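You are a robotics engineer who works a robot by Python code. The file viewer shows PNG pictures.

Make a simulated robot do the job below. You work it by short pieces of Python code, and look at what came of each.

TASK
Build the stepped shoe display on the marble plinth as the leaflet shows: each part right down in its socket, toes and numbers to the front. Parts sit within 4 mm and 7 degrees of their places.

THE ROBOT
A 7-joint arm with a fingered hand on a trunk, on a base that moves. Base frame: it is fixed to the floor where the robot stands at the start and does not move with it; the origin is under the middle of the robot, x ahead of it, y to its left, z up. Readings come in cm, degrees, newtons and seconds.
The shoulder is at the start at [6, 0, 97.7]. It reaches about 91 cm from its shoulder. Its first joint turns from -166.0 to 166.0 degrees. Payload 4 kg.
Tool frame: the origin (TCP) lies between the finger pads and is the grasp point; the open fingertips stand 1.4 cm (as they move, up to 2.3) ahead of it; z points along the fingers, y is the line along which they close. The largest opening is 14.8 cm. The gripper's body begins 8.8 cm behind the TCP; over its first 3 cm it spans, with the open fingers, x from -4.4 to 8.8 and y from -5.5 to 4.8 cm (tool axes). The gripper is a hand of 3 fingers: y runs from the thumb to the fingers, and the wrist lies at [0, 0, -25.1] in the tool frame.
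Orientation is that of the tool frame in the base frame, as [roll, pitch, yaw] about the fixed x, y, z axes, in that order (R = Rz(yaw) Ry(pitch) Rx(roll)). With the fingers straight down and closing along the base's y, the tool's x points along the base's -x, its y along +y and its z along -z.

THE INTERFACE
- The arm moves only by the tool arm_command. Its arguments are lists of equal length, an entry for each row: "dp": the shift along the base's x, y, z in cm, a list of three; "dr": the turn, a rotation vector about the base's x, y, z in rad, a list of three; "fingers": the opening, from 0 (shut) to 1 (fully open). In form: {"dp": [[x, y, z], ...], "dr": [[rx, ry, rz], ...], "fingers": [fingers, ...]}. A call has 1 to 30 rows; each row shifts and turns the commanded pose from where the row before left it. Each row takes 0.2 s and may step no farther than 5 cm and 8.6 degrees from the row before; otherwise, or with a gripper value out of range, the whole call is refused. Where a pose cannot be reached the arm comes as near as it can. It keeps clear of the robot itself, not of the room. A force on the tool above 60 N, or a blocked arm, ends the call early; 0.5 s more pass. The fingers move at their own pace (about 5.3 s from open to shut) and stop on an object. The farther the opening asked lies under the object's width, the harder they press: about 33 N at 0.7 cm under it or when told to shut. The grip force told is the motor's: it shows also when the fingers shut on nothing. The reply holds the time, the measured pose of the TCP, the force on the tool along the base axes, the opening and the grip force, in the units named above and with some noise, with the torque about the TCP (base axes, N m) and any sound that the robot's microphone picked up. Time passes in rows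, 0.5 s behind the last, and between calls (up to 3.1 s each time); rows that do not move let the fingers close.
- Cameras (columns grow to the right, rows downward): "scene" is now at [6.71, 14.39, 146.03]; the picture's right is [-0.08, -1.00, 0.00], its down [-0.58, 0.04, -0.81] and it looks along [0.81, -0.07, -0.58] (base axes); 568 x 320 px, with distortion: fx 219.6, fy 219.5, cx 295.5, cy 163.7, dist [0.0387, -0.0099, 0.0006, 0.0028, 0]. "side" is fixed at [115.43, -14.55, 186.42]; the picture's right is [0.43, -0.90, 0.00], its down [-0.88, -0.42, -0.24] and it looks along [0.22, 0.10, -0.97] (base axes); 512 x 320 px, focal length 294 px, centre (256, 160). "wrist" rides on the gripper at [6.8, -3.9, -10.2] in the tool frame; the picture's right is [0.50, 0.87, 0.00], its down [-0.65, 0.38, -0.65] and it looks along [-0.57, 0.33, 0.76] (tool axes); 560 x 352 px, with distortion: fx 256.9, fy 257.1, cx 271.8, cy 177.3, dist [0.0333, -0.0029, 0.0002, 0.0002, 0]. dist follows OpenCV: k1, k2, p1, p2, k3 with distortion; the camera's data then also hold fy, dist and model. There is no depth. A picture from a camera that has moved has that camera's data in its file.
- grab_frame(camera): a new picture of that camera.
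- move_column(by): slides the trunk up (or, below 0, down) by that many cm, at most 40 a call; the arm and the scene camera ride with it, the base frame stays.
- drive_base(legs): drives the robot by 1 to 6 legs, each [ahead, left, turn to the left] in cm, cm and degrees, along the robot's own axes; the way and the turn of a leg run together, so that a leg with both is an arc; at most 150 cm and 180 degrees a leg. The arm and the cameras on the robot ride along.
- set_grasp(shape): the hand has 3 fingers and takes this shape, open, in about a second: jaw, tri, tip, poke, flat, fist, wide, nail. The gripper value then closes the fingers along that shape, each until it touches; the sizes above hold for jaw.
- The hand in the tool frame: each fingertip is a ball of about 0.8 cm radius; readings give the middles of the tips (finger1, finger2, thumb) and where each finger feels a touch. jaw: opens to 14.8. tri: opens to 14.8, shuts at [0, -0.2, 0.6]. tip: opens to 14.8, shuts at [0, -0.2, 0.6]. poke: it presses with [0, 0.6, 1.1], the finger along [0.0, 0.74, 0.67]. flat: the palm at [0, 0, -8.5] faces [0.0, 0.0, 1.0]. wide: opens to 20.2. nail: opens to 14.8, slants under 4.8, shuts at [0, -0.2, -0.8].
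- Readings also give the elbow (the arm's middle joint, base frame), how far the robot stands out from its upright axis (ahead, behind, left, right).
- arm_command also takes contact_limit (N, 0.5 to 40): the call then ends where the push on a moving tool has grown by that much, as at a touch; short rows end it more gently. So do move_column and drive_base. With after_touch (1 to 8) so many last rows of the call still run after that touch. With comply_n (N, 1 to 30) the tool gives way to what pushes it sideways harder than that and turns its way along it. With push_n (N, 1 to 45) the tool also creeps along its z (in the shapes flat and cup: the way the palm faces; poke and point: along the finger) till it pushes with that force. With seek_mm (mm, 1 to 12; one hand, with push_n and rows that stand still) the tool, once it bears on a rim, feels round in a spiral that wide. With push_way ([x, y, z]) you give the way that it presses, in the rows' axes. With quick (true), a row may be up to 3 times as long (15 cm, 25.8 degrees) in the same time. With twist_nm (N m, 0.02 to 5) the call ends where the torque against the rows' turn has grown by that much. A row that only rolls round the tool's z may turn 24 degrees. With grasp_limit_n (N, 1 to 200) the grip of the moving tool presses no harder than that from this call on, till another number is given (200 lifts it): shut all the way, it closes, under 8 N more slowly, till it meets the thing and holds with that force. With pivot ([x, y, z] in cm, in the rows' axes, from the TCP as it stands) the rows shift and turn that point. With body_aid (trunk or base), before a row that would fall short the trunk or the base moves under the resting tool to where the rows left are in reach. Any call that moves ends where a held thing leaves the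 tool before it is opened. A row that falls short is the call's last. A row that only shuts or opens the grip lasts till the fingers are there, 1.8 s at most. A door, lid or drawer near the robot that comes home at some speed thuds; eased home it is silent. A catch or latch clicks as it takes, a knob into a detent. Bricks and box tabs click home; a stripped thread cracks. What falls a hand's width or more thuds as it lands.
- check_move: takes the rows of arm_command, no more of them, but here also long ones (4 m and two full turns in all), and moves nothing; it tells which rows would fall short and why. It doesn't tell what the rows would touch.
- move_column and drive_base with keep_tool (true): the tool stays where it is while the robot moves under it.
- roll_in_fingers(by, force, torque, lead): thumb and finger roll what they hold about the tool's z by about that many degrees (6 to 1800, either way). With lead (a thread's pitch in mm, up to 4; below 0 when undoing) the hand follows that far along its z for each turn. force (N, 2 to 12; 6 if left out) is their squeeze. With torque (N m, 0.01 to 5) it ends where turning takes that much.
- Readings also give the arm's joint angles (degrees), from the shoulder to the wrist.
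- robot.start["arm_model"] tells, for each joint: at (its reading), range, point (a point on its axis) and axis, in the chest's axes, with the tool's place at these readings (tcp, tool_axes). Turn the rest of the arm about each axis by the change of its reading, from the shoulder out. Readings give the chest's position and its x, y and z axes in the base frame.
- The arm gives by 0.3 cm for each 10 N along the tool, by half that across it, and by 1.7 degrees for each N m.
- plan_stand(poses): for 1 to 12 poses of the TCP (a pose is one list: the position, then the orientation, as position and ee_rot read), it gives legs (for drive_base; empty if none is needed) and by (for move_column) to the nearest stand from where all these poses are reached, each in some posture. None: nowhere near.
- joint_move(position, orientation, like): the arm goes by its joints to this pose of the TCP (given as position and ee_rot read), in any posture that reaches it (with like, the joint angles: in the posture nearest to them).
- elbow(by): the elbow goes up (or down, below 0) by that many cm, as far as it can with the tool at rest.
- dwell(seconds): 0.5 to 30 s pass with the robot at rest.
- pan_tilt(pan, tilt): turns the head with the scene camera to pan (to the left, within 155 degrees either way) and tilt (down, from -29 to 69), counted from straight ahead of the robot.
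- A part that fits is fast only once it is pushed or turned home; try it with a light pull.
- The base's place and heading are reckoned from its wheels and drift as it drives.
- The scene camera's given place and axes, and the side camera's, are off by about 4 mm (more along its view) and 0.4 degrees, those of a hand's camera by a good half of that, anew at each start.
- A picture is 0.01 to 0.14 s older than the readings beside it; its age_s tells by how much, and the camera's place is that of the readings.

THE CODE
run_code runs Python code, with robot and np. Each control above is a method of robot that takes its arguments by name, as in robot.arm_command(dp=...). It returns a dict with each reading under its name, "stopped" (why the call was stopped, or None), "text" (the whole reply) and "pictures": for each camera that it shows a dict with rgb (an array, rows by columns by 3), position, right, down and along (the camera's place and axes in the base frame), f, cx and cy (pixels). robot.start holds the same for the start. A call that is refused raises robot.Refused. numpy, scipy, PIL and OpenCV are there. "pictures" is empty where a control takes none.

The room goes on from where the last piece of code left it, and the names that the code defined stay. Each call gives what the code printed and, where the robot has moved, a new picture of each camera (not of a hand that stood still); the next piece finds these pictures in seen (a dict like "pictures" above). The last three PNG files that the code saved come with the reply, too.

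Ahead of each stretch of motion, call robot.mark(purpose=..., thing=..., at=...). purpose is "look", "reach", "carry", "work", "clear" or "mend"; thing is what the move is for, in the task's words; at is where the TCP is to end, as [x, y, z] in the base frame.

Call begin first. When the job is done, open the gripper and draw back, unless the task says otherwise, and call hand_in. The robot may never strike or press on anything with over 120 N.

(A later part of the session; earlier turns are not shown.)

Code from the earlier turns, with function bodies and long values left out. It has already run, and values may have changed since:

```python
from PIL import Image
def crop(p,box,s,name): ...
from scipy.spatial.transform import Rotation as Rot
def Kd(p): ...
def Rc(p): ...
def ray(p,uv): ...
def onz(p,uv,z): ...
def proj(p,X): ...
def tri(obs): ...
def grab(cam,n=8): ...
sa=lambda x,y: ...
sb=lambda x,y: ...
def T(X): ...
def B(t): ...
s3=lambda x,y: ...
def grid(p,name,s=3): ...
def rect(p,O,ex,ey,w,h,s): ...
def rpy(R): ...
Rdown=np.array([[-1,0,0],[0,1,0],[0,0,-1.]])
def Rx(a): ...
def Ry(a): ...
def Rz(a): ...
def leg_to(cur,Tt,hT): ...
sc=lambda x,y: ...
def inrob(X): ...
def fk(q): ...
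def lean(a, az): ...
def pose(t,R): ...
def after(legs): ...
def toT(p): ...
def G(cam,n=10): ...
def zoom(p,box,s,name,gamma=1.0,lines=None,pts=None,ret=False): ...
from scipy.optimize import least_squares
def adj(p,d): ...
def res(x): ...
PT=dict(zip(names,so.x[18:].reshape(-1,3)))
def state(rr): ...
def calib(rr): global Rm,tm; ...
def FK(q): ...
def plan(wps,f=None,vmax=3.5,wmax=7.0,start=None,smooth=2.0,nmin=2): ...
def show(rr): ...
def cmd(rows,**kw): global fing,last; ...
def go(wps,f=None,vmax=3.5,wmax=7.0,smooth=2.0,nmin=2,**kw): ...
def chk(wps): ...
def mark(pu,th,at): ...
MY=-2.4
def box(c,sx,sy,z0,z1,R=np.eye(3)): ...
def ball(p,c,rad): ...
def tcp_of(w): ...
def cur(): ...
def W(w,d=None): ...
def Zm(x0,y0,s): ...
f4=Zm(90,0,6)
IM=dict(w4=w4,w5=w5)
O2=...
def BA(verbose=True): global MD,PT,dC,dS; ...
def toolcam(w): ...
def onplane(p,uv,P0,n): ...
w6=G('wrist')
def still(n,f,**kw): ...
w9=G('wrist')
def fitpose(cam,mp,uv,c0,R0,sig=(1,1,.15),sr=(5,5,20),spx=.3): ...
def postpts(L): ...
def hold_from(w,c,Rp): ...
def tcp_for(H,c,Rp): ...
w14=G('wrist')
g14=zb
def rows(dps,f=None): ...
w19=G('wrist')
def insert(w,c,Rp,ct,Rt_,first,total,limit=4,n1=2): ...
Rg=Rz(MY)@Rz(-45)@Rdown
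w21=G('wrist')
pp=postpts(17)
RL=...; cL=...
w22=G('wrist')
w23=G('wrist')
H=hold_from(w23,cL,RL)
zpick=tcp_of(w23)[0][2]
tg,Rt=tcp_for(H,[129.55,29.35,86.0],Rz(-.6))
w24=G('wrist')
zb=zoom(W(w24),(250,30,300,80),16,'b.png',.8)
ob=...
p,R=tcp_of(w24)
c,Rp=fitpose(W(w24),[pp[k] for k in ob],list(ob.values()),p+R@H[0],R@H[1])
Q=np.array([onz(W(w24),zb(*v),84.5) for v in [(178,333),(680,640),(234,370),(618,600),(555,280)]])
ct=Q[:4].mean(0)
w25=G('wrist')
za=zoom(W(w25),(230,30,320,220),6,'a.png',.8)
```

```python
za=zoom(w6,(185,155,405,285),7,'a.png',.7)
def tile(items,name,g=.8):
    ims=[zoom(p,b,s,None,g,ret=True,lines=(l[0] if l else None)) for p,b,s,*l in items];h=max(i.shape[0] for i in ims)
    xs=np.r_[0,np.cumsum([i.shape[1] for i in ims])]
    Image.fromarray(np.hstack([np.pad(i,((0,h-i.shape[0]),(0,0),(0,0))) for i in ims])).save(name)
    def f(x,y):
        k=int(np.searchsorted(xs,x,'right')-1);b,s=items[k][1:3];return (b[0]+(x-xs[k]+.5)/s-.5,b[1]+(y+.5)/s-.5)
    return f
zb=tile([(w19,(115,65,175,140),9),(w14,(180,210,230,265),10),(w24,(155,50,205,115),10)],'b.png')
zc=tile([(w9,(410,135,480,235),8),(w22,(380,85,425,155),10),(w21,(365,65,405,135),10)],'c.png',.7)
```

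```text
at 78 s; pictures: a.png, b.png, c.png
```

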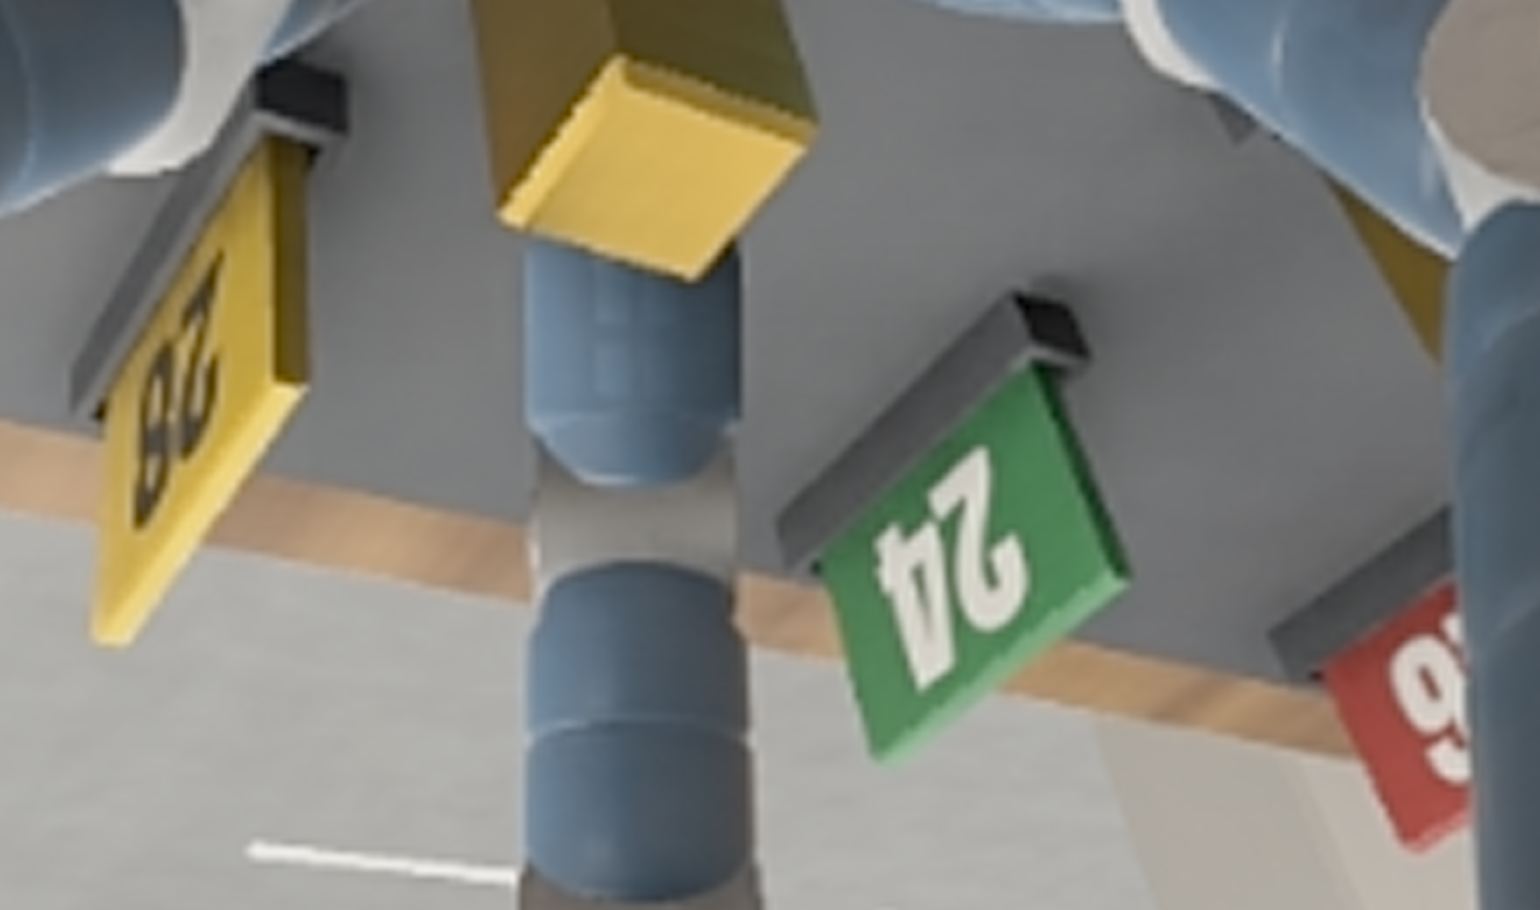

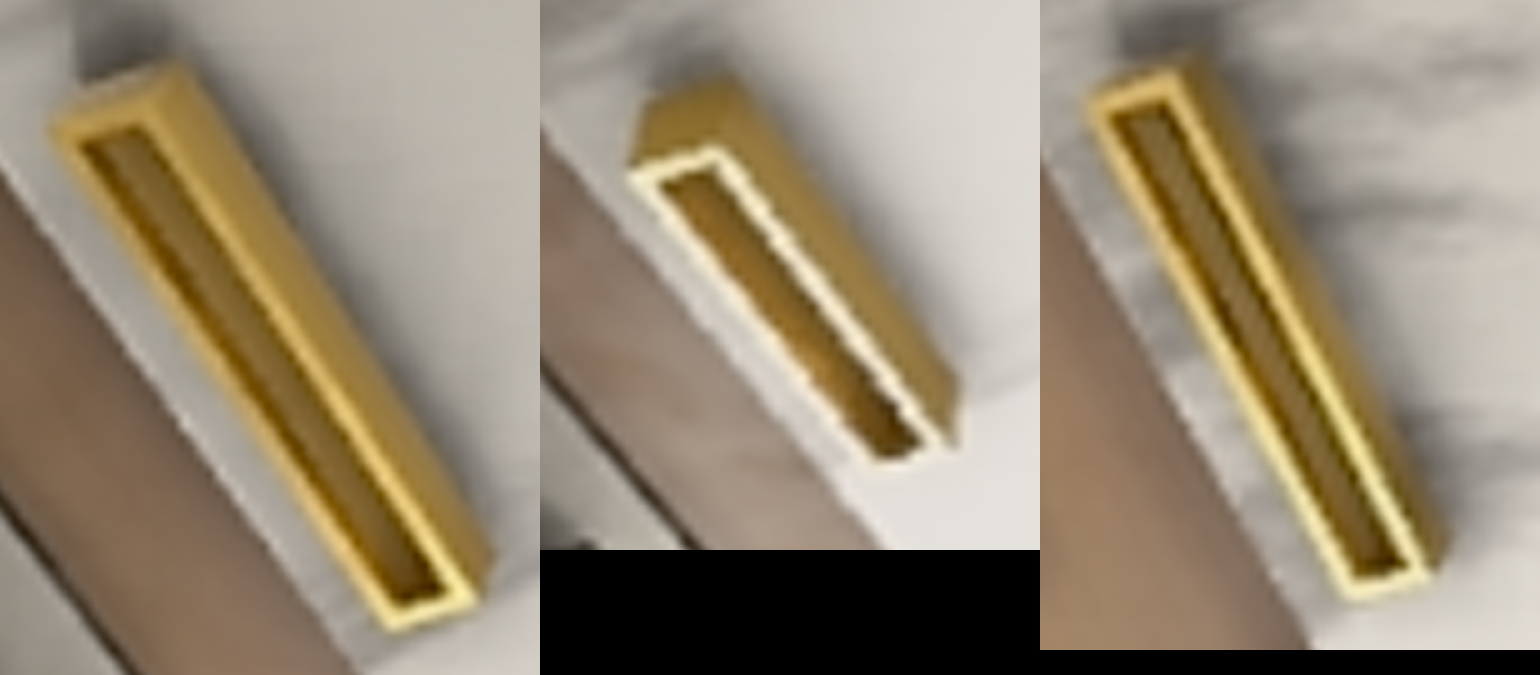

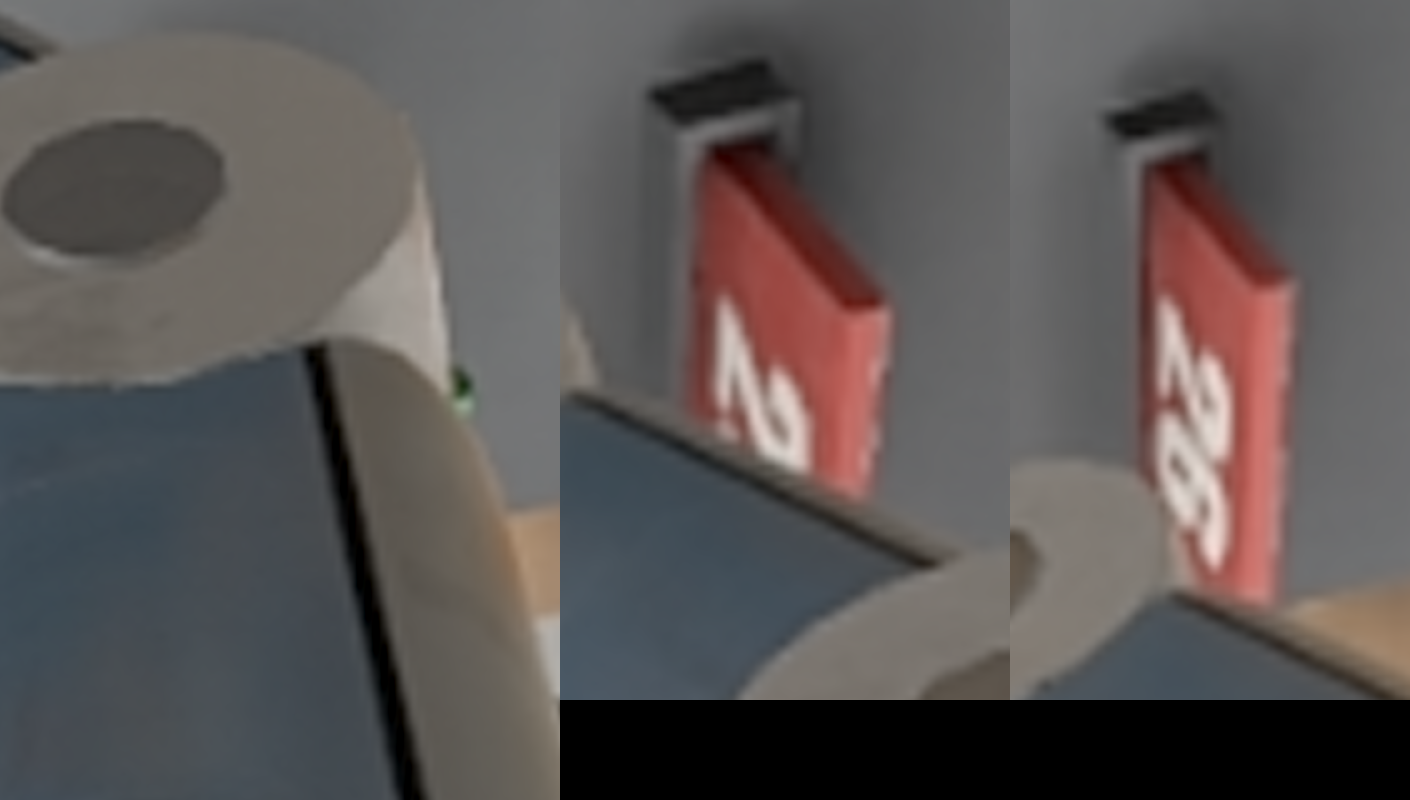

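```python
z5=Zm(185,100,6);z16=Zm(215,40,8)
IM.update(w19=w19,w21=w21,w22=w22,w24=w24)
O2['G_TLf']['w6']=za(1110,569)
O2['G_TRm']=dict(w6=za(879,760),w5=z5(621,483),w21=z16(655,900))
O2['hG_FRb']['w6']=za(775,525)
O2['R_TRm']=dict(w6=za(1413,850),w5=z5(993,605),w16=z16(598,1086))
O2['R_TLm']=dict(w22=zc(867,305),w21=zc(1275,280),w4=f4(146,680))
O2['s2FL']=dict(w19=zb(76,143),w14=zb(654,181));O2['s2BL']=dict(w19=zb(141,119),w14=zb(712,166))
O2['s2FR']=dict(w19=zb(396,609),w14=zb(876,467));O2['s2BR']=dict(w19=zb(450,592),w14=zb(925,453))
O2['s2BLb']=dict(w19=zb(184,55),w14=zb(733,66))
O2['L']['w21']=z16(513,729)
z24=Zm(250,30,16);O2['k3BR']['w24']=z24(680,640);O2['k3BR']['w19']=Zm(230,60,8)(624,1015);O2['k2FL']['w19']=Zm(230,60,8)(128,55)
BA(False)
for n in PT:
    if n[0] in 'GRsk' or n[:2]=='hG': print(n,PT[n])
zt=PT['G_TRm'][2]
for uv in [(275,378),(309,388),(91,638),(124,645),(1110,569),(1133,577)]: print(onz(W(w6),za(*uv),zt))
zs=np.mean([PT[k][2] for k in ('s2FL','s2BL','s2FR','s2BR')])
print([onz(W(w24),zb(*uv),zs) for uv in [(1108,113),(1166,95),(1355,582),(1410,567)]])
```

```text
69.18739399726815 [[-0.26 -0.11 -0.04  0.1   0.07  0.26]
 [ 0.26  0.22 -0.17  0.02 -0.21 -0.09]
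 [ 0.39  0.17 -0.68 -0.34  0.26 -0.65]
 [ 0.02  0.    0.01  0.   -0.01 -0.  ]
 [-0.09  0.01 -0.01  0.01  0.02  0.09]
 [ 0.   -0.    0.   -0.   -0.   -0.01]
 [-0.02 -0.01 -0.   -0.    0.   -0.  ]
 [ 0.01 -0.02  0.02 -0.   -0.01 -0.02]
 [-0.03 -0.02 -0.04 -0.01  0.04  0.  ]
 [ 0.04  0.    0.01  0.   -0.02  0.  ]
 [ 0.05  0.05  0.    0.01 -0.01  0.  ]
 [ 0.01 -0.05 -0.   -0.01 -0.01 -0.01]
 [-0.01  0.07  0.01  0.01  0.    0.01]
 [-0.01 -0.   -0.   -0.    0.01 -0.  ]]
G_TLf [169.1   22.87  84.86]
hG_FLb [168.63  22.56  80.79]
hG_FRb [174.33  22.07  80.98]
k3 [129.68  29.39  84.38]
k2 [117.08  29.51  84.34]
k1 [104.64  29.84  84.19]
k2FL [115.81  28.28  84.49]
k2BL [115.83  30.76  84.47]
k2FR [118.35  28.23  84.41]
k2FLb [115.86  28.31  82.2 ]
k2BLb [115.89  30.78  82.22]
k3BR [130.96  30.61  84.43]
k3BL [128.43  30.67  84.45]
k3BLb [128.57  30.65  82.18]
G_TRm [174.06  22.72  84.88]
R_TRm [174.39  33.63  85.05]
R_TLm [169.85  34.17  84.52]
s2FL [114.24  18.06  83.36]
s2BL [114.21  18.76  83.43]
s2FR [119.48  18.01  83.4 ]
s2BR [119.47  18.64  83.39]
s2BLb [114.1   18.84  82.16]
[168.6   11.83  84.88]
[168.64  12.19  84.88]
[173.54  11.52  84.88]
[173.6   11.91  84.88]
[169.05  22.86  84.88]
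[169.12  23.29  84.88]
[array([126.88,  17.9 ,  83.4 ]), array([126.88,  18.56,  83.4 ]), array([132.16,  17.81,  83.4 ]), array([132.16,  18.51,  83.4 ])]
at 78 s; pictures: none, as the robot has not moved
```

```python
Rg=Rz(MY)@Rdown
GT=np.array([0,-.3,.55])
tg=np.array([171.57,22.9,83.85])-Rg@GT
p,R=cur()
chk([(p+[0,0,6],R),(tg+[0,0,5],Rg),(tg,Rg),(tg+[0,0,10],Rg),([140,19,95],Rg),([104.5,18.7,91],Rg),([104.5,18.7,85.5],Rg)])
mark("clear","tall post",p+[0,0,5.5])
still(1,3.8/14.8)
mark("reach","green number 24",tg)
go([(p+[0,0,5.6],R),([138,27,103],R),([166,23,95],Rg),(tg+[-.5,0,6.5],Rg),(tg+[0,0,4.0],Rg)],vmax=3.0,smooth=1.2)
w26=G('wrist');print(tcp_of(w26)[0])
za=zoom(W(w26),(215,70,335,190),9,'a.png',.8,lines=[(box([171.57,22.9,80.7],5,.4,0,4.2,Rz(MY)),(255,0,0))])
```

```text
every row is in reach
fingertips at the last pose, as now bent (base frame): [[105.2, -4.4, 85.1], [107.6, -5.0, 85.1], [105.7, -6.9, 85.1]]
t 78.8 stopped None | TCP [129.72  29.35  97.6 ] z [ -1.6    0.15 -99.99] x [-69.34  72.05   1.22] | F [ 0.63 -0.06 -0.2 ] Tq [ 0.01 -0.02  0.  ] gap 3.85 grip 0.0
   q [-20.2, 51.2, -17.1, 66.0, 15.7, 64.8, 46.6] elbow [131.02  -1.41 133.22] tips [[2.32, 1.35, 0.49], [-2.33, 1.27, 0.62], [-0.03, -2.65, 0.56]] base [127.76, -65.2, 74.8] chest [127.58, -65.03, 114.78]
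   >> mean force: [-0.15, 0.07, 0.42]
   >> joints allow a turn about the tool's z of: [140.0, -250.0]
t 83.2 stopped None | TCP [171.78  23.26  88.51] z [  -0.19   -0.34 -100.  ] x [-99.88   4.88   0.17] | F [ 0.07 -0.29 -1.1 ] Tq [0.01 0.01 0.02] gap 3.9 grip 0.0
   q [26.4, 63.3, -7.7, 57.4, 8.1, 60.0, -33.4] elbow [154.63  -0.99 126.74] tips [[2.35, 1.46, 0.7], [-2.33, 1.27, 0.62], [-0.03, -2.65, 0.56]] base [127.76, -65.2, 74.8] chest [127.6, -65.04, 114.78]
   >> joints allow a turn about the tool's z of: [220.0, -160.0]
[171.58  23.25  88.46]
at 83 s; pictures: scene, wrist, side, a.png
```

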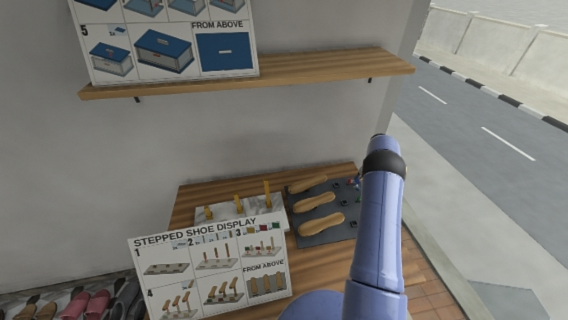

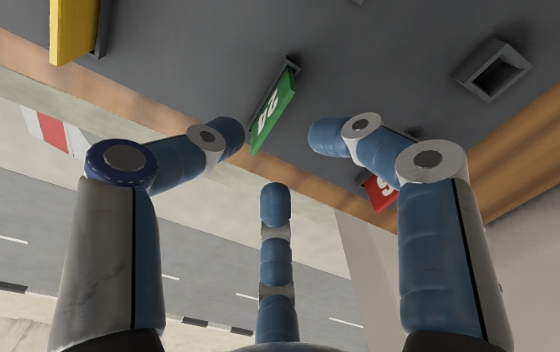

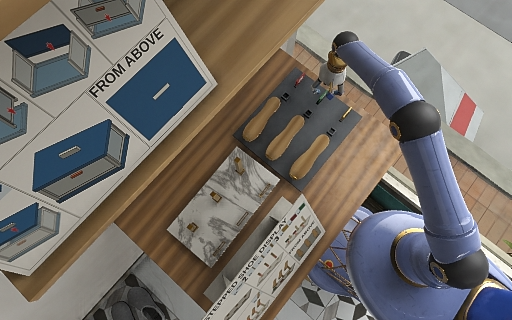

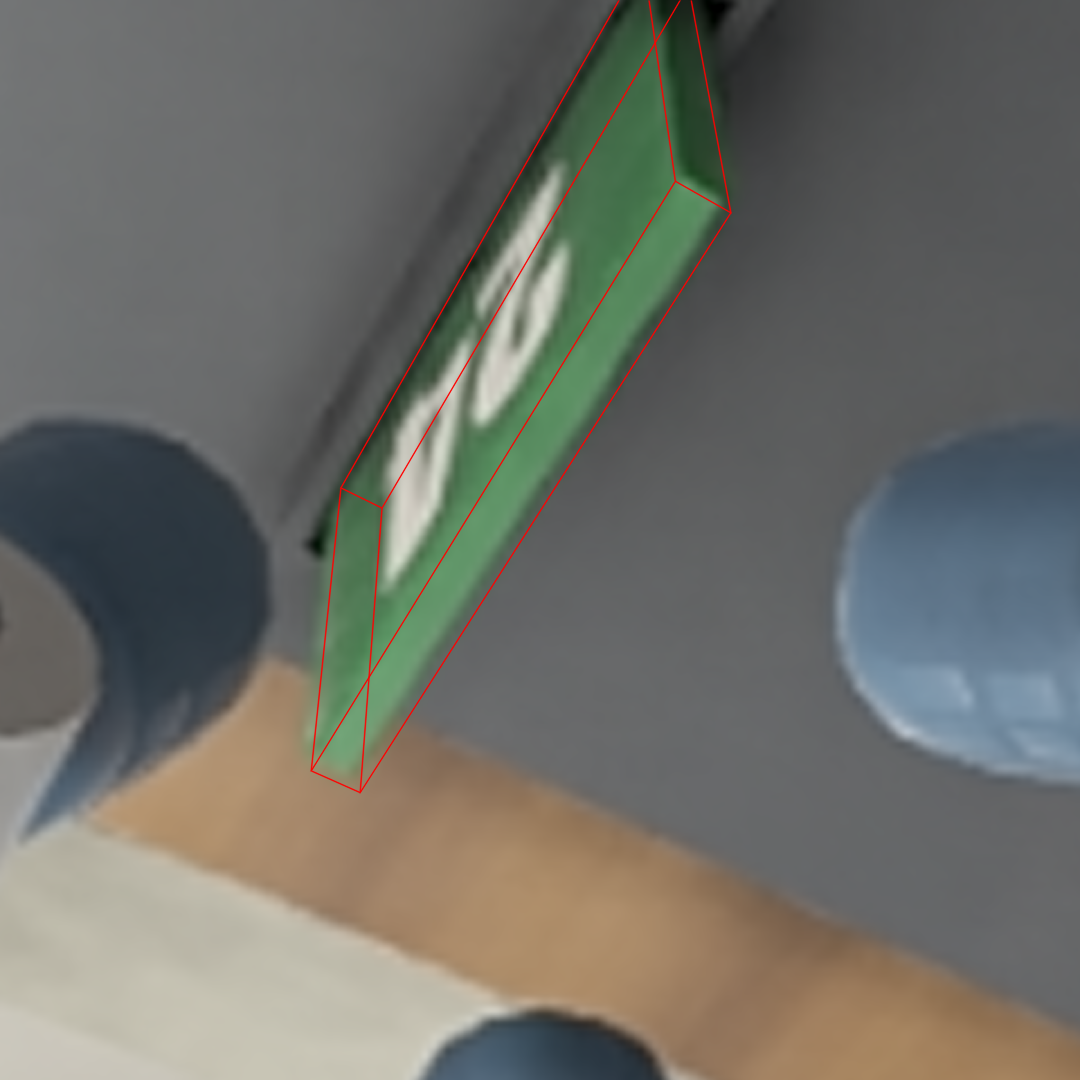

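```python
cG=np.array([171.53,22.87,80.7])
tg=cG+[0,0,3.15]-Rg@GT
go([(tg,Rg)],f=3.2/14.8,vmax=1.8)
w27=G('wrist');print(tg,tcp_of(w27)[0])
still(2,0.0,grasp_limit_n=7)
w28=G('wrist')
Lb=[(box(cG,5,.4,0,4.2,Rz(MY)),(255,0,0))]
za=tile([(W(w),(220,70,330,210),7,Lb) for w in (w27,w28)],'a.png')
```

```text
t 84.6 stopped None | TCP [171.76  23.07  84.47] z [   0.68   -0.38 -100.  ] x [-99.92   3.84  -0.7 ] | F [-0.48  0.3   0.3 ] Tq [-0.   -0.03 -0.03] gap 3.08 grip 0.1
   q [26.2, 66.9, -7.5, 57.6, 7.9, 55.8, -33.5] elbow [154.91  -0.53 124.51] tips [[2.08, 1.25, 0.59], [-2.11, 1.22, 0.59], [-0.01, -2.43, 0.55]] base [127.76, -65.2, 74.8] chest [127.6, -65.04, 114.78]
   >> joints allow a turn about the tool's z of: [230.0, -160.0]
[171.54  23.17  84.4 ] [171.66  23.19  84.35]
t 86.6 stopped None | TCP [171.77  23.06  84.46] z [   0.68   -0.38 -100.  ] x [-99.92   3.84  -0.7 ] | F [ 0.42 -0.93  0.4 ] Tq [-0.02 -0.    0.  ] gap 0.16 grip 7.4
   q [26.2, 66.9, -7.5, 57.6, 7.9, 55.8, -33.5] elbow [154.91  -0.53 124.51] tips [[0.65, 0.5, 0.59], [-0.58, 0.49, 0.63], [-0.07, -1.01, 0.6]] base [127.76, -65.2, 74.8] chest [127.6, -65.04, 114.78]
   >> mean force: [-0.03, 0.19, 0.11]
   >> touch: [[0.44, 0.03, 0.56], [-0.42, 0.1, 0.56], [-0.04, -0.54, 0.59]]
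   >> joints allow a turn about the tool's z of: [230.0, -160.0]
at 87 s; pictures: scene, wrist, side, a.png
```

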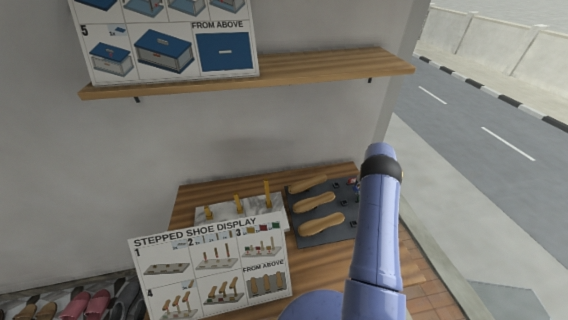

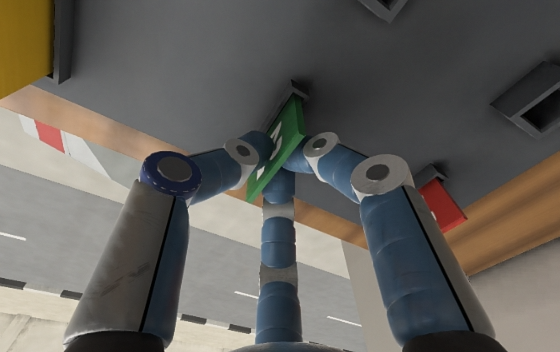

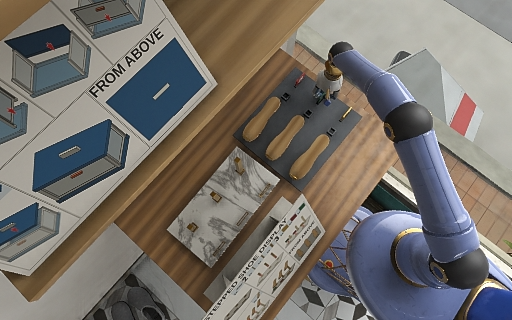

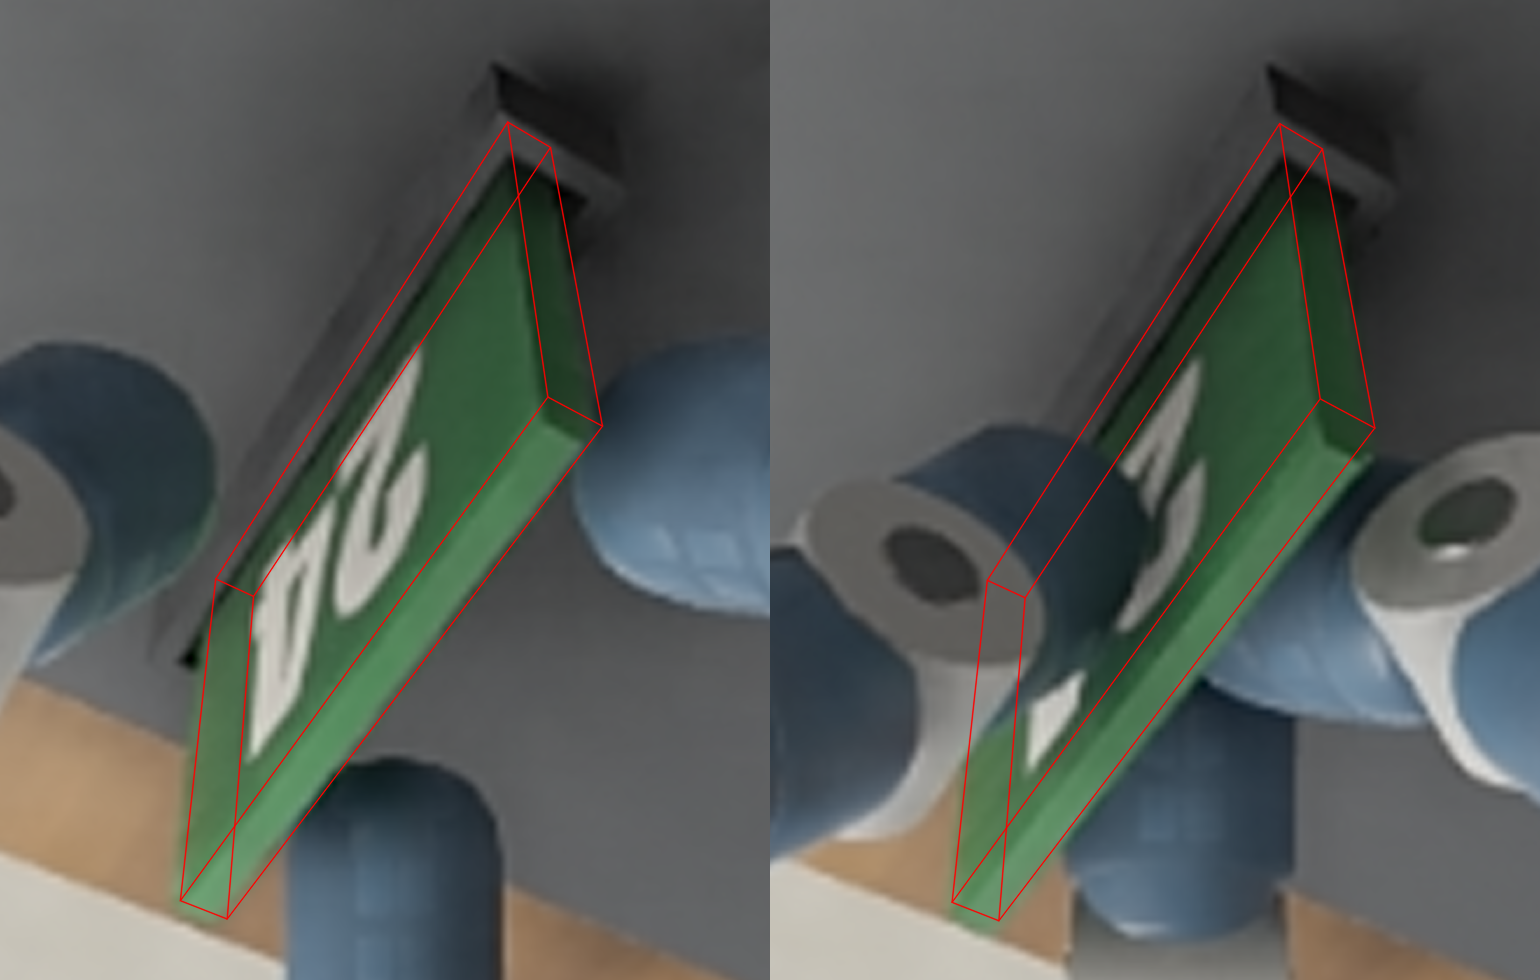

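```python
H=hold_from(w28,cG+[.1,.05,0],Rz(MY));zpick=tcp_of(w28)[0][2]
tg,Rt=tcp_for(H,[104.45,18.5,84.8],Rz(-.6));print(tg)
mark("carry","green number 24",tg-[0,0,2.6])
p,R=cur()
go([(p+[0,0,3],R),(p+[-1,0,9],R),([160,21.5,94.5],Rt),([140,20.5,93],Rt),([112,20,91],Rt),(tg+[.5,0.1,1.2],Rt),(tg,Rt)],vmax=3.0,smooth=1.2)
w29=G('wrist');print(tcp_of(w29)[0])
za=zoom(W(w29),(220,65,330,210),9,'a.png',.8)
```

```text
[104.48  18.76  88.44]
t 92.6 stopped None | TCP [104.52  18.51  88.25] z [   0.7    -0.35 -100.  ] x [-100.      0.35   -0.7 ] | F [-1.05 -0.34 -0.2 ] Tq [ 0.01 -0.03  0.  ] gap 0.21 grip 7.0
   q [-42.0, 58.2, -6.4, 67.9, 6.4, 54.6, 33.0] elbow [120.05  -4.91 129.42] tips [[0.7, 0.47, 0.55], [-0.7, 0.34, 0.62], [0.03, -1.13, 0.6]] base [127.76, -65.2, 74.8] chest [127.57, -65.03, 114.78]
   >> touch: [[0.48, 0.03, 0.53], [-0.59, -0.02, 0.63], [0.08, -0.57, 0.65]]
   >> joints allow a turn about the tool's z of: [160.0, -230.0]
[104.36  18.62  88.25]
at 93 s; pictures: scene, wrist, side, a.png
```

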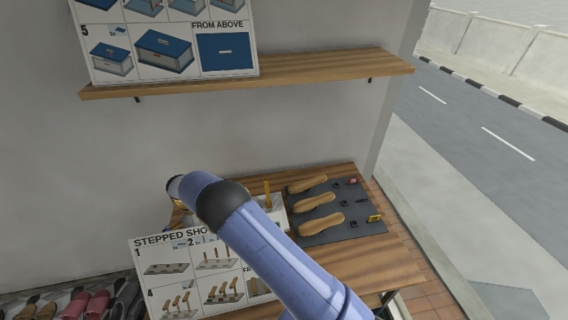

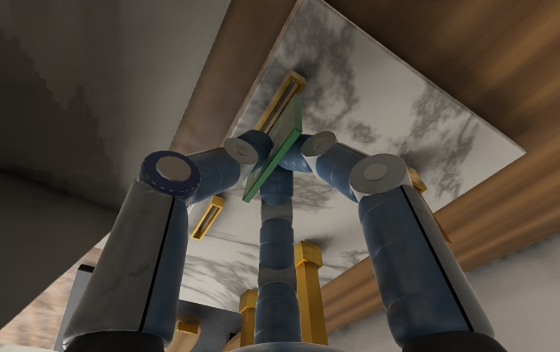

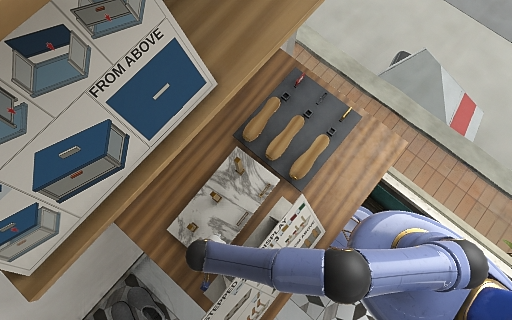

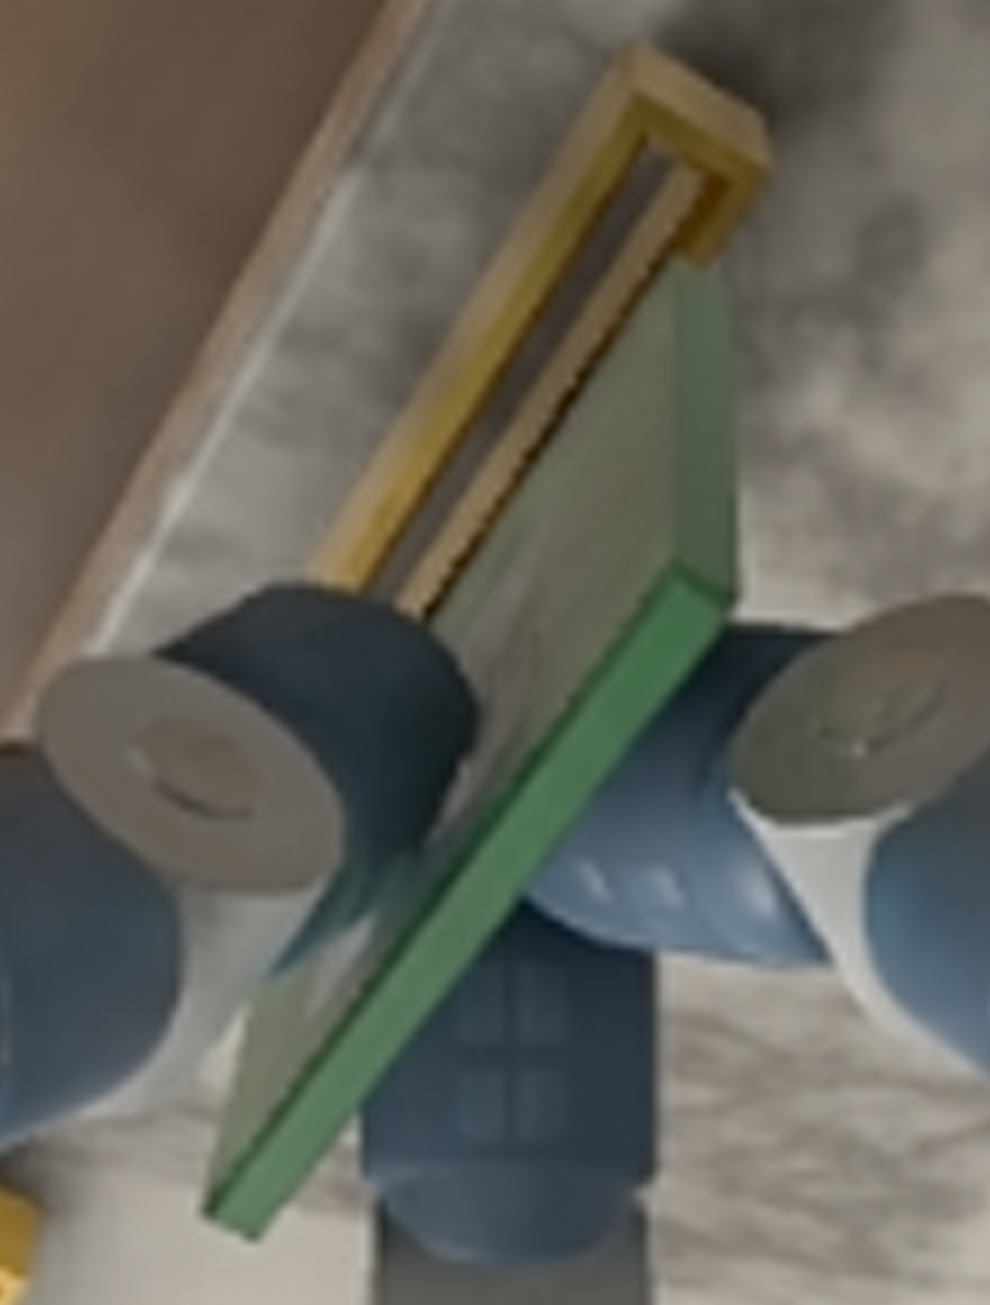

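```python
def tagpts(h=4.2,w=5.0,t=.4): return {a+b+c:(sx*w/2,sy*t/2,z) for a,z in (('b',0),('t',h)) for b,sy in (('F',-1),('B',1)) for c,sx in (('L',-1),('R',1))}
def fittag(cam,ob,ed,c0,R0,sig=(1,1,.15),sr=(20,2,20),sh=.1):
    def res(x):
        Rr=Rot.from_rotvec(np.radians(x[3:6])).as_matrix()@R0;tp=tagpts(4.2+x[6])
        P={k:proj(cam,c0+x[:3]+Rr@v)[0] for k,v in tp.items()}
        e=[(P[k]-uv)/.3 for k,uv in ob.items()]
        for a,b,uv in ed:
            d=P[b]-P[a];d/=np.linalg.norm(d);e.append([(d[0]*(uv[1]-P[a][1])-d[1]*(uv[0]-P[a][0]))/.3])
        return np.r_[np.concatenate(e),x[:3]/sig,x[3:6]/sr,x[6]/sh]
    so=least_squares(res,np.zeros(7));x=so.x;Rr=Rot.from_rotvec(np.radians(x[3:6])).as_matrix()@R0
    print('fit',c0+x[:3],'rpy',np.array(rpy(Rr)),'h',round(4.2+x[6],2),'res',so.fun[:-7]*.3,'sd',np.sqrt(np.diag(np.linalg.inv(so.jac.T@so.jac))))
    return c0+x[:3],Rr
z27=Zm(220,70,7)
fittag(W(w27),dict(tFL=z27(536,419),tBL=z27(585,444),tFR=z27(172,910),tBR=z27(215,927)),[('tFL','bFL',z27(508,190)),('tFR','bFR',z27(195,675))],cG,Rz(MY),sr=(.3,.3,20),sig=(1,1,1),sh=.001)
ob=dict(bFL=za(674,254),bBL=za(722,279),tFL=za(676,572),tBL=za(738,603),tFR=za(201,1217),tBR=za(256,1243))
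ed=[('bFL','bFR',za(432,620)),('tFR','bFR',za(250,998))]
p,R=tcp_of(w29);print(p+R@H[0])
c,Rp=fittag(W(w29),ob,ed,p+R@H[0],R@H[1])
for z in (83.3,83.45):
    print(np.array([onz(W(w29),za(*v),z) for v in [(648,128),(728,176),(358,590),(640,90),(772,168)]])[:,:2].ravel())
print(onz(W(w29),za(637,38),82.2),onz(W(w29),za(762,112),82.2))
```

```text
fit [171.7   22.88  80.65] rpy [ 0.07  0.1  -2.8 ] h 4.2 res [-0.19 -0.27  0.49  0.29 -0.35 -0.15  0.12  0.04  0.39 -0.3 ] sd [0.05 0.03 0.05 0.22 0.27 0.2  0.  ]
[104.33  18.36  84.61]
fit [104.45  18.54  84.62] rpy [ 4.91 -0.92 -0.98] h 4.24 res [-0.24 -0.4   0.41  0.63 -0.5  -0.58  0.4   0.57 -0.18 -0.12  0.34  0.11 -0.41 -0.12] sd [0.04 0.03 0.1  0.24 0.29 0.17 0.07]
[101.74  18.17 101.75  18.79 105.68  18.12 101.57  17.99 101.56  19.01]
[101.7   18.13 101.7   18.75 105.6   18.09 101.53  17.96 101.52  18.97]
[101.58  18.05  82.2 ] [101.57  19.06  82.2 ]
at 93 s; pictures: none, as the robot has not moved
```

```python
insert(w29,c,Rp,[104.37,18.44],Rz(-.6),.5,2.9,limit=3)
w30=G('wrist');print(tcp_of(w30)[0],zpick)
za=zoom(W(w30),(220,65,330,210),9,'a.png',.8)
```

```text
t 95.0 stopped stopped in row 9: the force on the tool changed by as much as was asked; the commanded pose now lies on the row's line, as far along as the tool got | TCP [104.43  19.04  86.42] z [ -1.41  -8.19 -99.65] x [-99.99   0.17   1.4 ] | F [0.8  0.08 1.7 ] Tq [-0.02  0.05  0.02] gap 0.24 grip 7.0
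   q [-38.8, 63.3, -4.1, 61.2, 8.2, 59.4, 30.5] elbow [120.6   -2.99 126.53] tips [[0.63, 0.44, 0.47], [-0.7, 0.34, 0.62], [0.04, -1.06, 0.59]] base [127.76, -65.2, 74.8] chest [127.58, -65.04, 114.77]
   >> touch: [[0.51, -0.13, 0.7], [-0.65, -0.06, 0.67], [-0.07, -0.61, 0.59]]
   >> joints allow a turn about the tool's z of: [160.0, -230.0]
   >> stopped in row 9: the force on the tool changed by as much as was asked; the commanded pose now lies on the row's line, as far along as the tool got
[104.47  18.8   86.41] 84.33622549178442
at 95 s; pictures: scene, wrist, side, a.png
```

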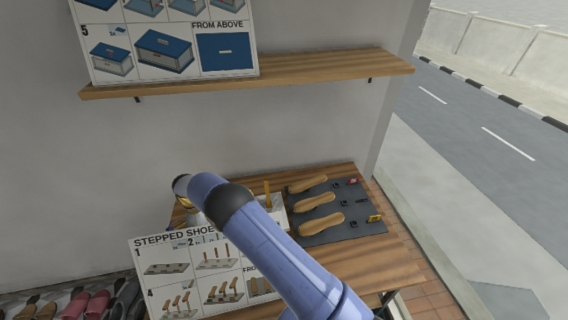

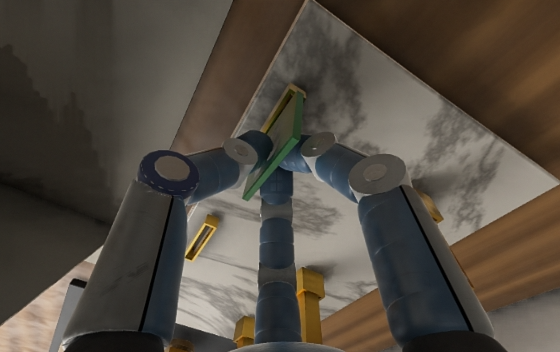

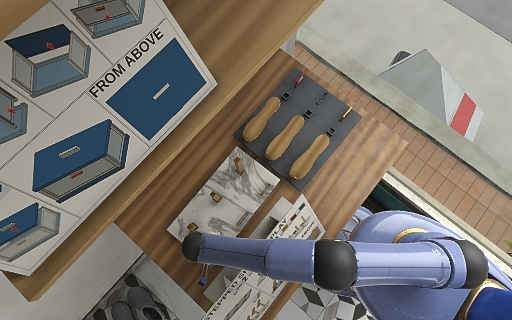

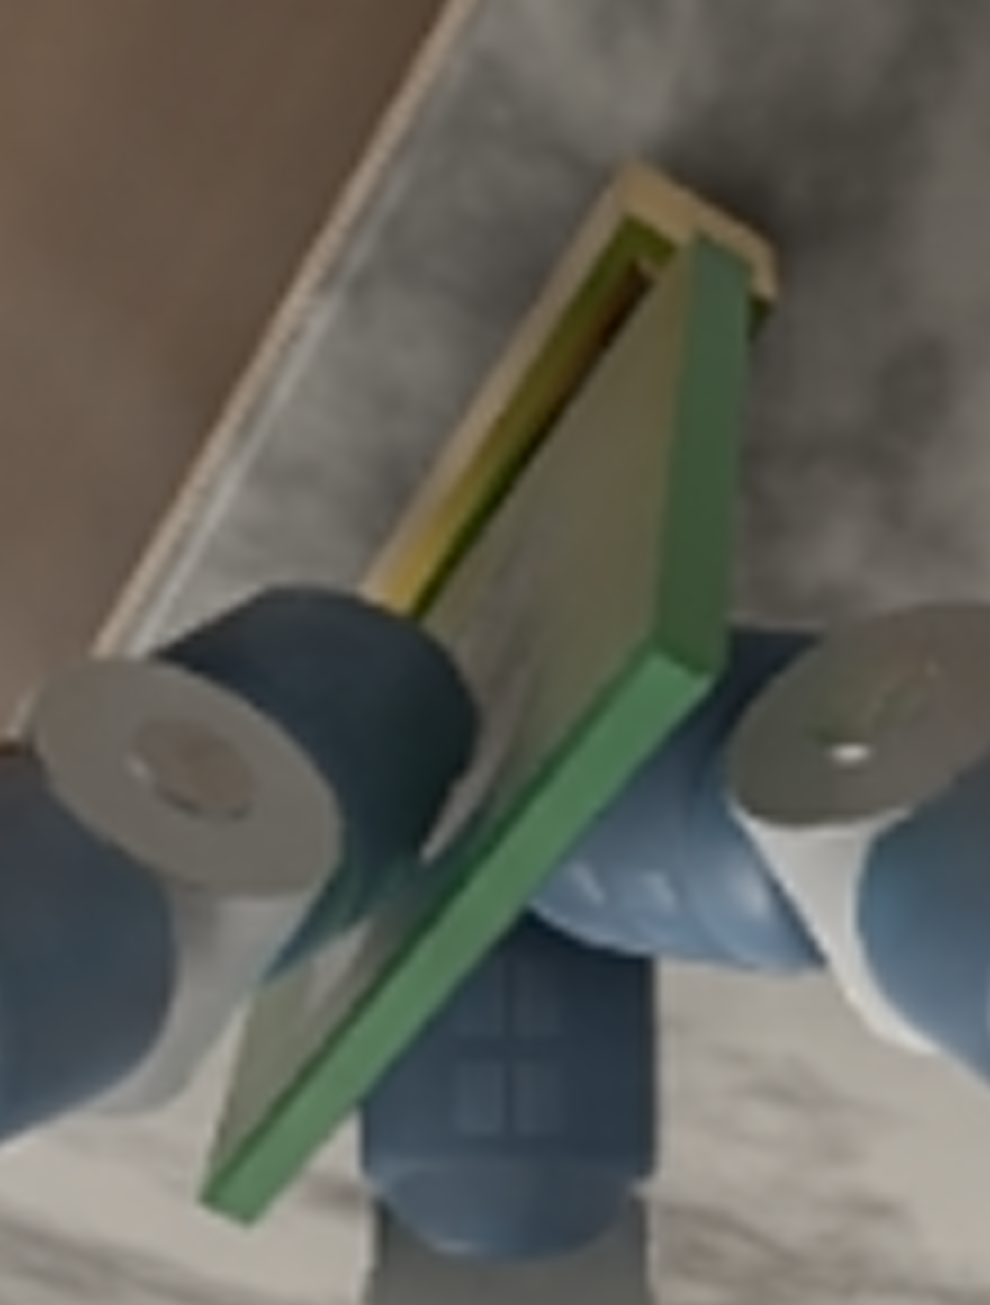

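```python
z29=za
ob=dict(bFL=za(696,227),bBL=za(754,266),tFL=za(652,645),tBL=za(722,679),tFR=za(196,1199),tBR=za(250,1229))
ed=[('bFL','bFR',za(418,622)),('tFR','bFR',za(252,995))]
Hh=hold_from(w29,c,Rp);p,R=tcp_of(w30);print(p+R@Hh[0],rpy(R@Hh[1]))
c2,Rp2=fittag(W(w30),ob,ed,p+R@Hh[0],R@Hh[1],sr=(20,20,20),sig=(1,1,.2),sh=.03)
for k,v in tagpts().items(): print(k,c2+Rp2@v)
for z in (83.3,83.45):
    print(np.array([onz(W(w30),za(*v),z) for v in [(640,259),(629,214),(779,303),(410,612)]])[:,:2].ravel())
print(onz(W(w30),za(635,157),82.2),onz(W(w30),za(773,243),82.2))
print(tri([(W(w30),za(629,214)),(W(w29),za(640,90)),(W(w14),g14(308,366))]))
```

```text
[104.49  18.43  82.79] [np.float64(0.3702738839872845), np.float64(0.15401934682032012), np.float64(-0.9524042035496725)]
fit [104.17  18.4   82.87] rpy [-0.54  7.48 -1.33] h 4.2 res [ 0.18  0.22 -0.11 -0.16 -0.07 -0.38  0.01  0.37 -0.15  0.18  0.32 -0.16 -0.04  0.15] sd [0.02 0.01 0.05 0.19 0.21 0.15 0.03]
bFL [101.68  18.26  83.19]
bFR [106.64  18.14  82.54]
bBL [101.69  18.66  83.19]
bBR [106.65  18.54  82.54]
tFL [102.23  18.28  87.36]
tFR [107.19  18.17  86.71]
tBL [102.24  18.68  87.36]
tBR [107.2   18.57  86.7 ]
[101.98  18.04 101.79  17.84 101.77  18.9  104.74  18.  ]
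[101.93  18.01 101.74  17.82 101.73  18.86 104.66  17.97]
[101.79  17.88  82.2 ] [101.79  18.92  82.2 ]
(array([101.69,  17.92,  83.31]), [array([ 2.2, -0.8]), array([-2.2,  1.3]), array([-0.4, -0.4])])
at 95 s; pictures: none, as the robot has not moved
```

```python
mark("mend","green number 24",[104.6,18.8,85.8])
cmd(rows([[.15,-.04,.22],[.27,0,0]]),contact_limit=3)
w31=G('wrist');print(tcp_of(w31)[0],zpick)
za=zoom(W(w31),(220,65,330,210),9,'a.png',.8)
```

```text
t 95.8 stopped None | TCP [104.89  18.84  86.54] z [ -1.23  -8.37 -99.64] x [-99.99   0.17   1.22] | F [ 0.34 -0.13 -0.2 ] Tq [-0.05 -0.02  0.02] gap 0.19 grip 7.0
   q [-38.6, 62.6, -4.1, 62.2, 8.1, 59.1, 30.2] elbow [120.59  -2.9  127.11] tips [[0.61, 0.45, 0.59], [-0.7, 0.34, 0.62], [-0.05, -1.08, 0.64]] base [127.76, -65.2, 74.8] chest [127.57, -65.02, 114.78]
   >> touch: [[0.59, 0.02, 0.6], [-0.44, -0.01, 0.59], [0.08, -0.6, 0.61]]
   >> joints allow a turn about the tool's z of: [160.0, -230.0]
[104.81  18.82  86.67] 84.33622549178442
at 96 s; pictures: scene, wrist, side, a.png
```

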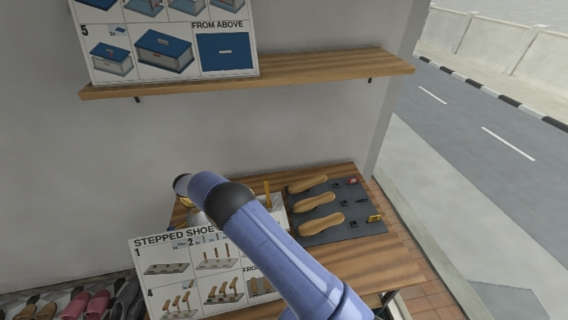

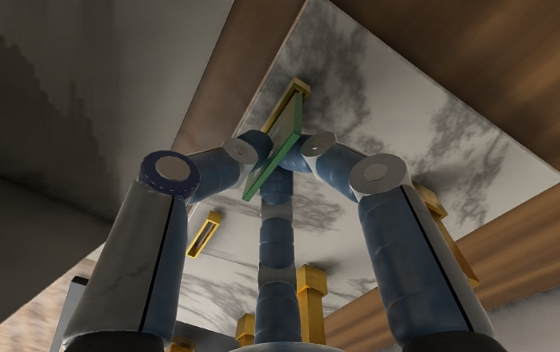

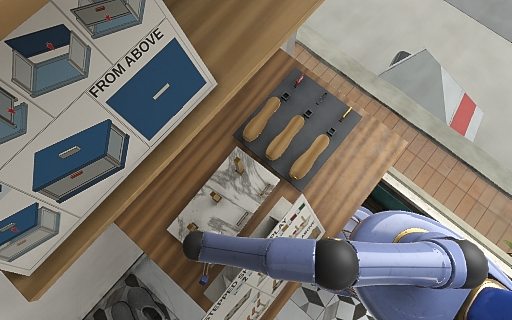

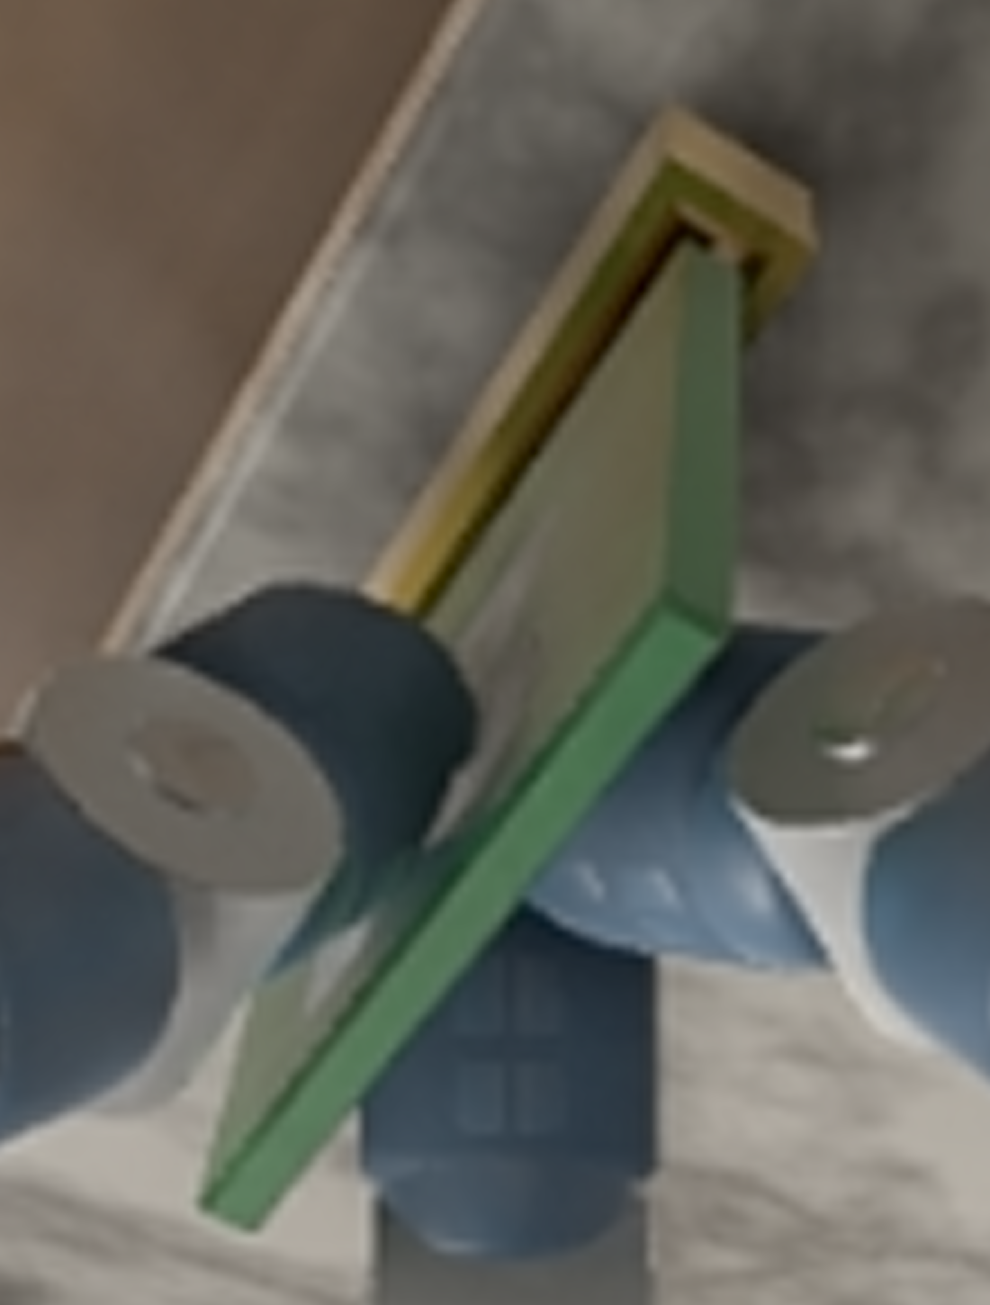

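```python
ob=dict(bFL=za(685,237),bBL=za(738,268),tFL=za(667,599),tBL=za(732,635),tFR=za(197,1207),tBR=za(252,1236))
ed=[('bFL','bFR',za(425,621)),('tFR','bFR',za(250,996))]
Hh=hold_from(w30,c2,Rp2);p,R=tcp_of(w31)
c3,Rp3=fittag(W(w31),ob,ed,p+R@Hh[0],R@Hh[1],sr=(20,20,20),sig=(1,1,.2),sh=.03)
Q=np.array([onz(W(w31),za(*v),83.3) for v in [(678,201),(768,256),(405,610)]]);print(Q,c3+Rp3@tagpts()['bFL'])
ct=(Q[0]+Q[1])/2+[2.66,-.03,0];print(ct)
assert np.linalg.norm((ct-c3)[:2])<.25
insert(w31,c3,Rp3,ct,Rz(-.8),.3,1.4,limit=3)
w32=G('wrist');print(tcp_of(w32)[0],zpick)
za=zoom(W(w32),(220,65,330,210),9,'a.png',.8)
```

```text
fit [104.65  18.43  83.13] rpy [ 0.    3.4  -1.07] h 4.2 res [-0.01 -0.13  0.19  0.32 -0.37 -0.32  0.27  0.28 -0.14  0.09  0.33 -0.06 -0.3   0.01] sd [0.02 0.01 0.05 0.19 0.21 0.15 0.03]
[[102.    18.12  83.3 ]
 [101.99  18.76  83.3 ]
 [105.23  18.03  83.3 ]] [102.16  18.27  83.28]
[104.66  18.41  83.3 ]
t 97.6 stopped stopped in row 6: the force on the tool changed by as much as was asked; the commanded pose now lies on the row's line, as far along as the tool got | TCP [104.6   18.85  85.78] z [  5.26  -8.51 -99.5 ] x [-99.86  -0.52  -5.23] | F [ 0.41 -0.01  1.5 ] Tq [-0.03 -0.01  0.  ] gap 0.22 grip 7.2
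   q [-40.6, 65.8, -5.7, 57.3, 6.4, 62.8, 32.5] elbow [119.28  -3.36 125.11] tips [[0.6, 0.42, 0.53], [-0.7, 0.34, 0.62], [-0.05, -1.08, 0.64]] base [127.76, -65.2, 74.8] chest [127.58, -65.04, 114.77]
   >> touch: [[0.5, 0.0, 0.65], [-0.52, -0.05, 0.55], [0.05, -0.59, 0.64]]
   >> joints allow a turn about the tool's z of: [160.0, -230.0]
   >> stopped in row 6: the force on the tool changed by as much as was asked; the commanded pose now lies on the row's line, as far along as the tool got
[104.51  18.83  85.71] 84.33622549178442
at 98 s; pictures: scene, wrist, side, a.png
```

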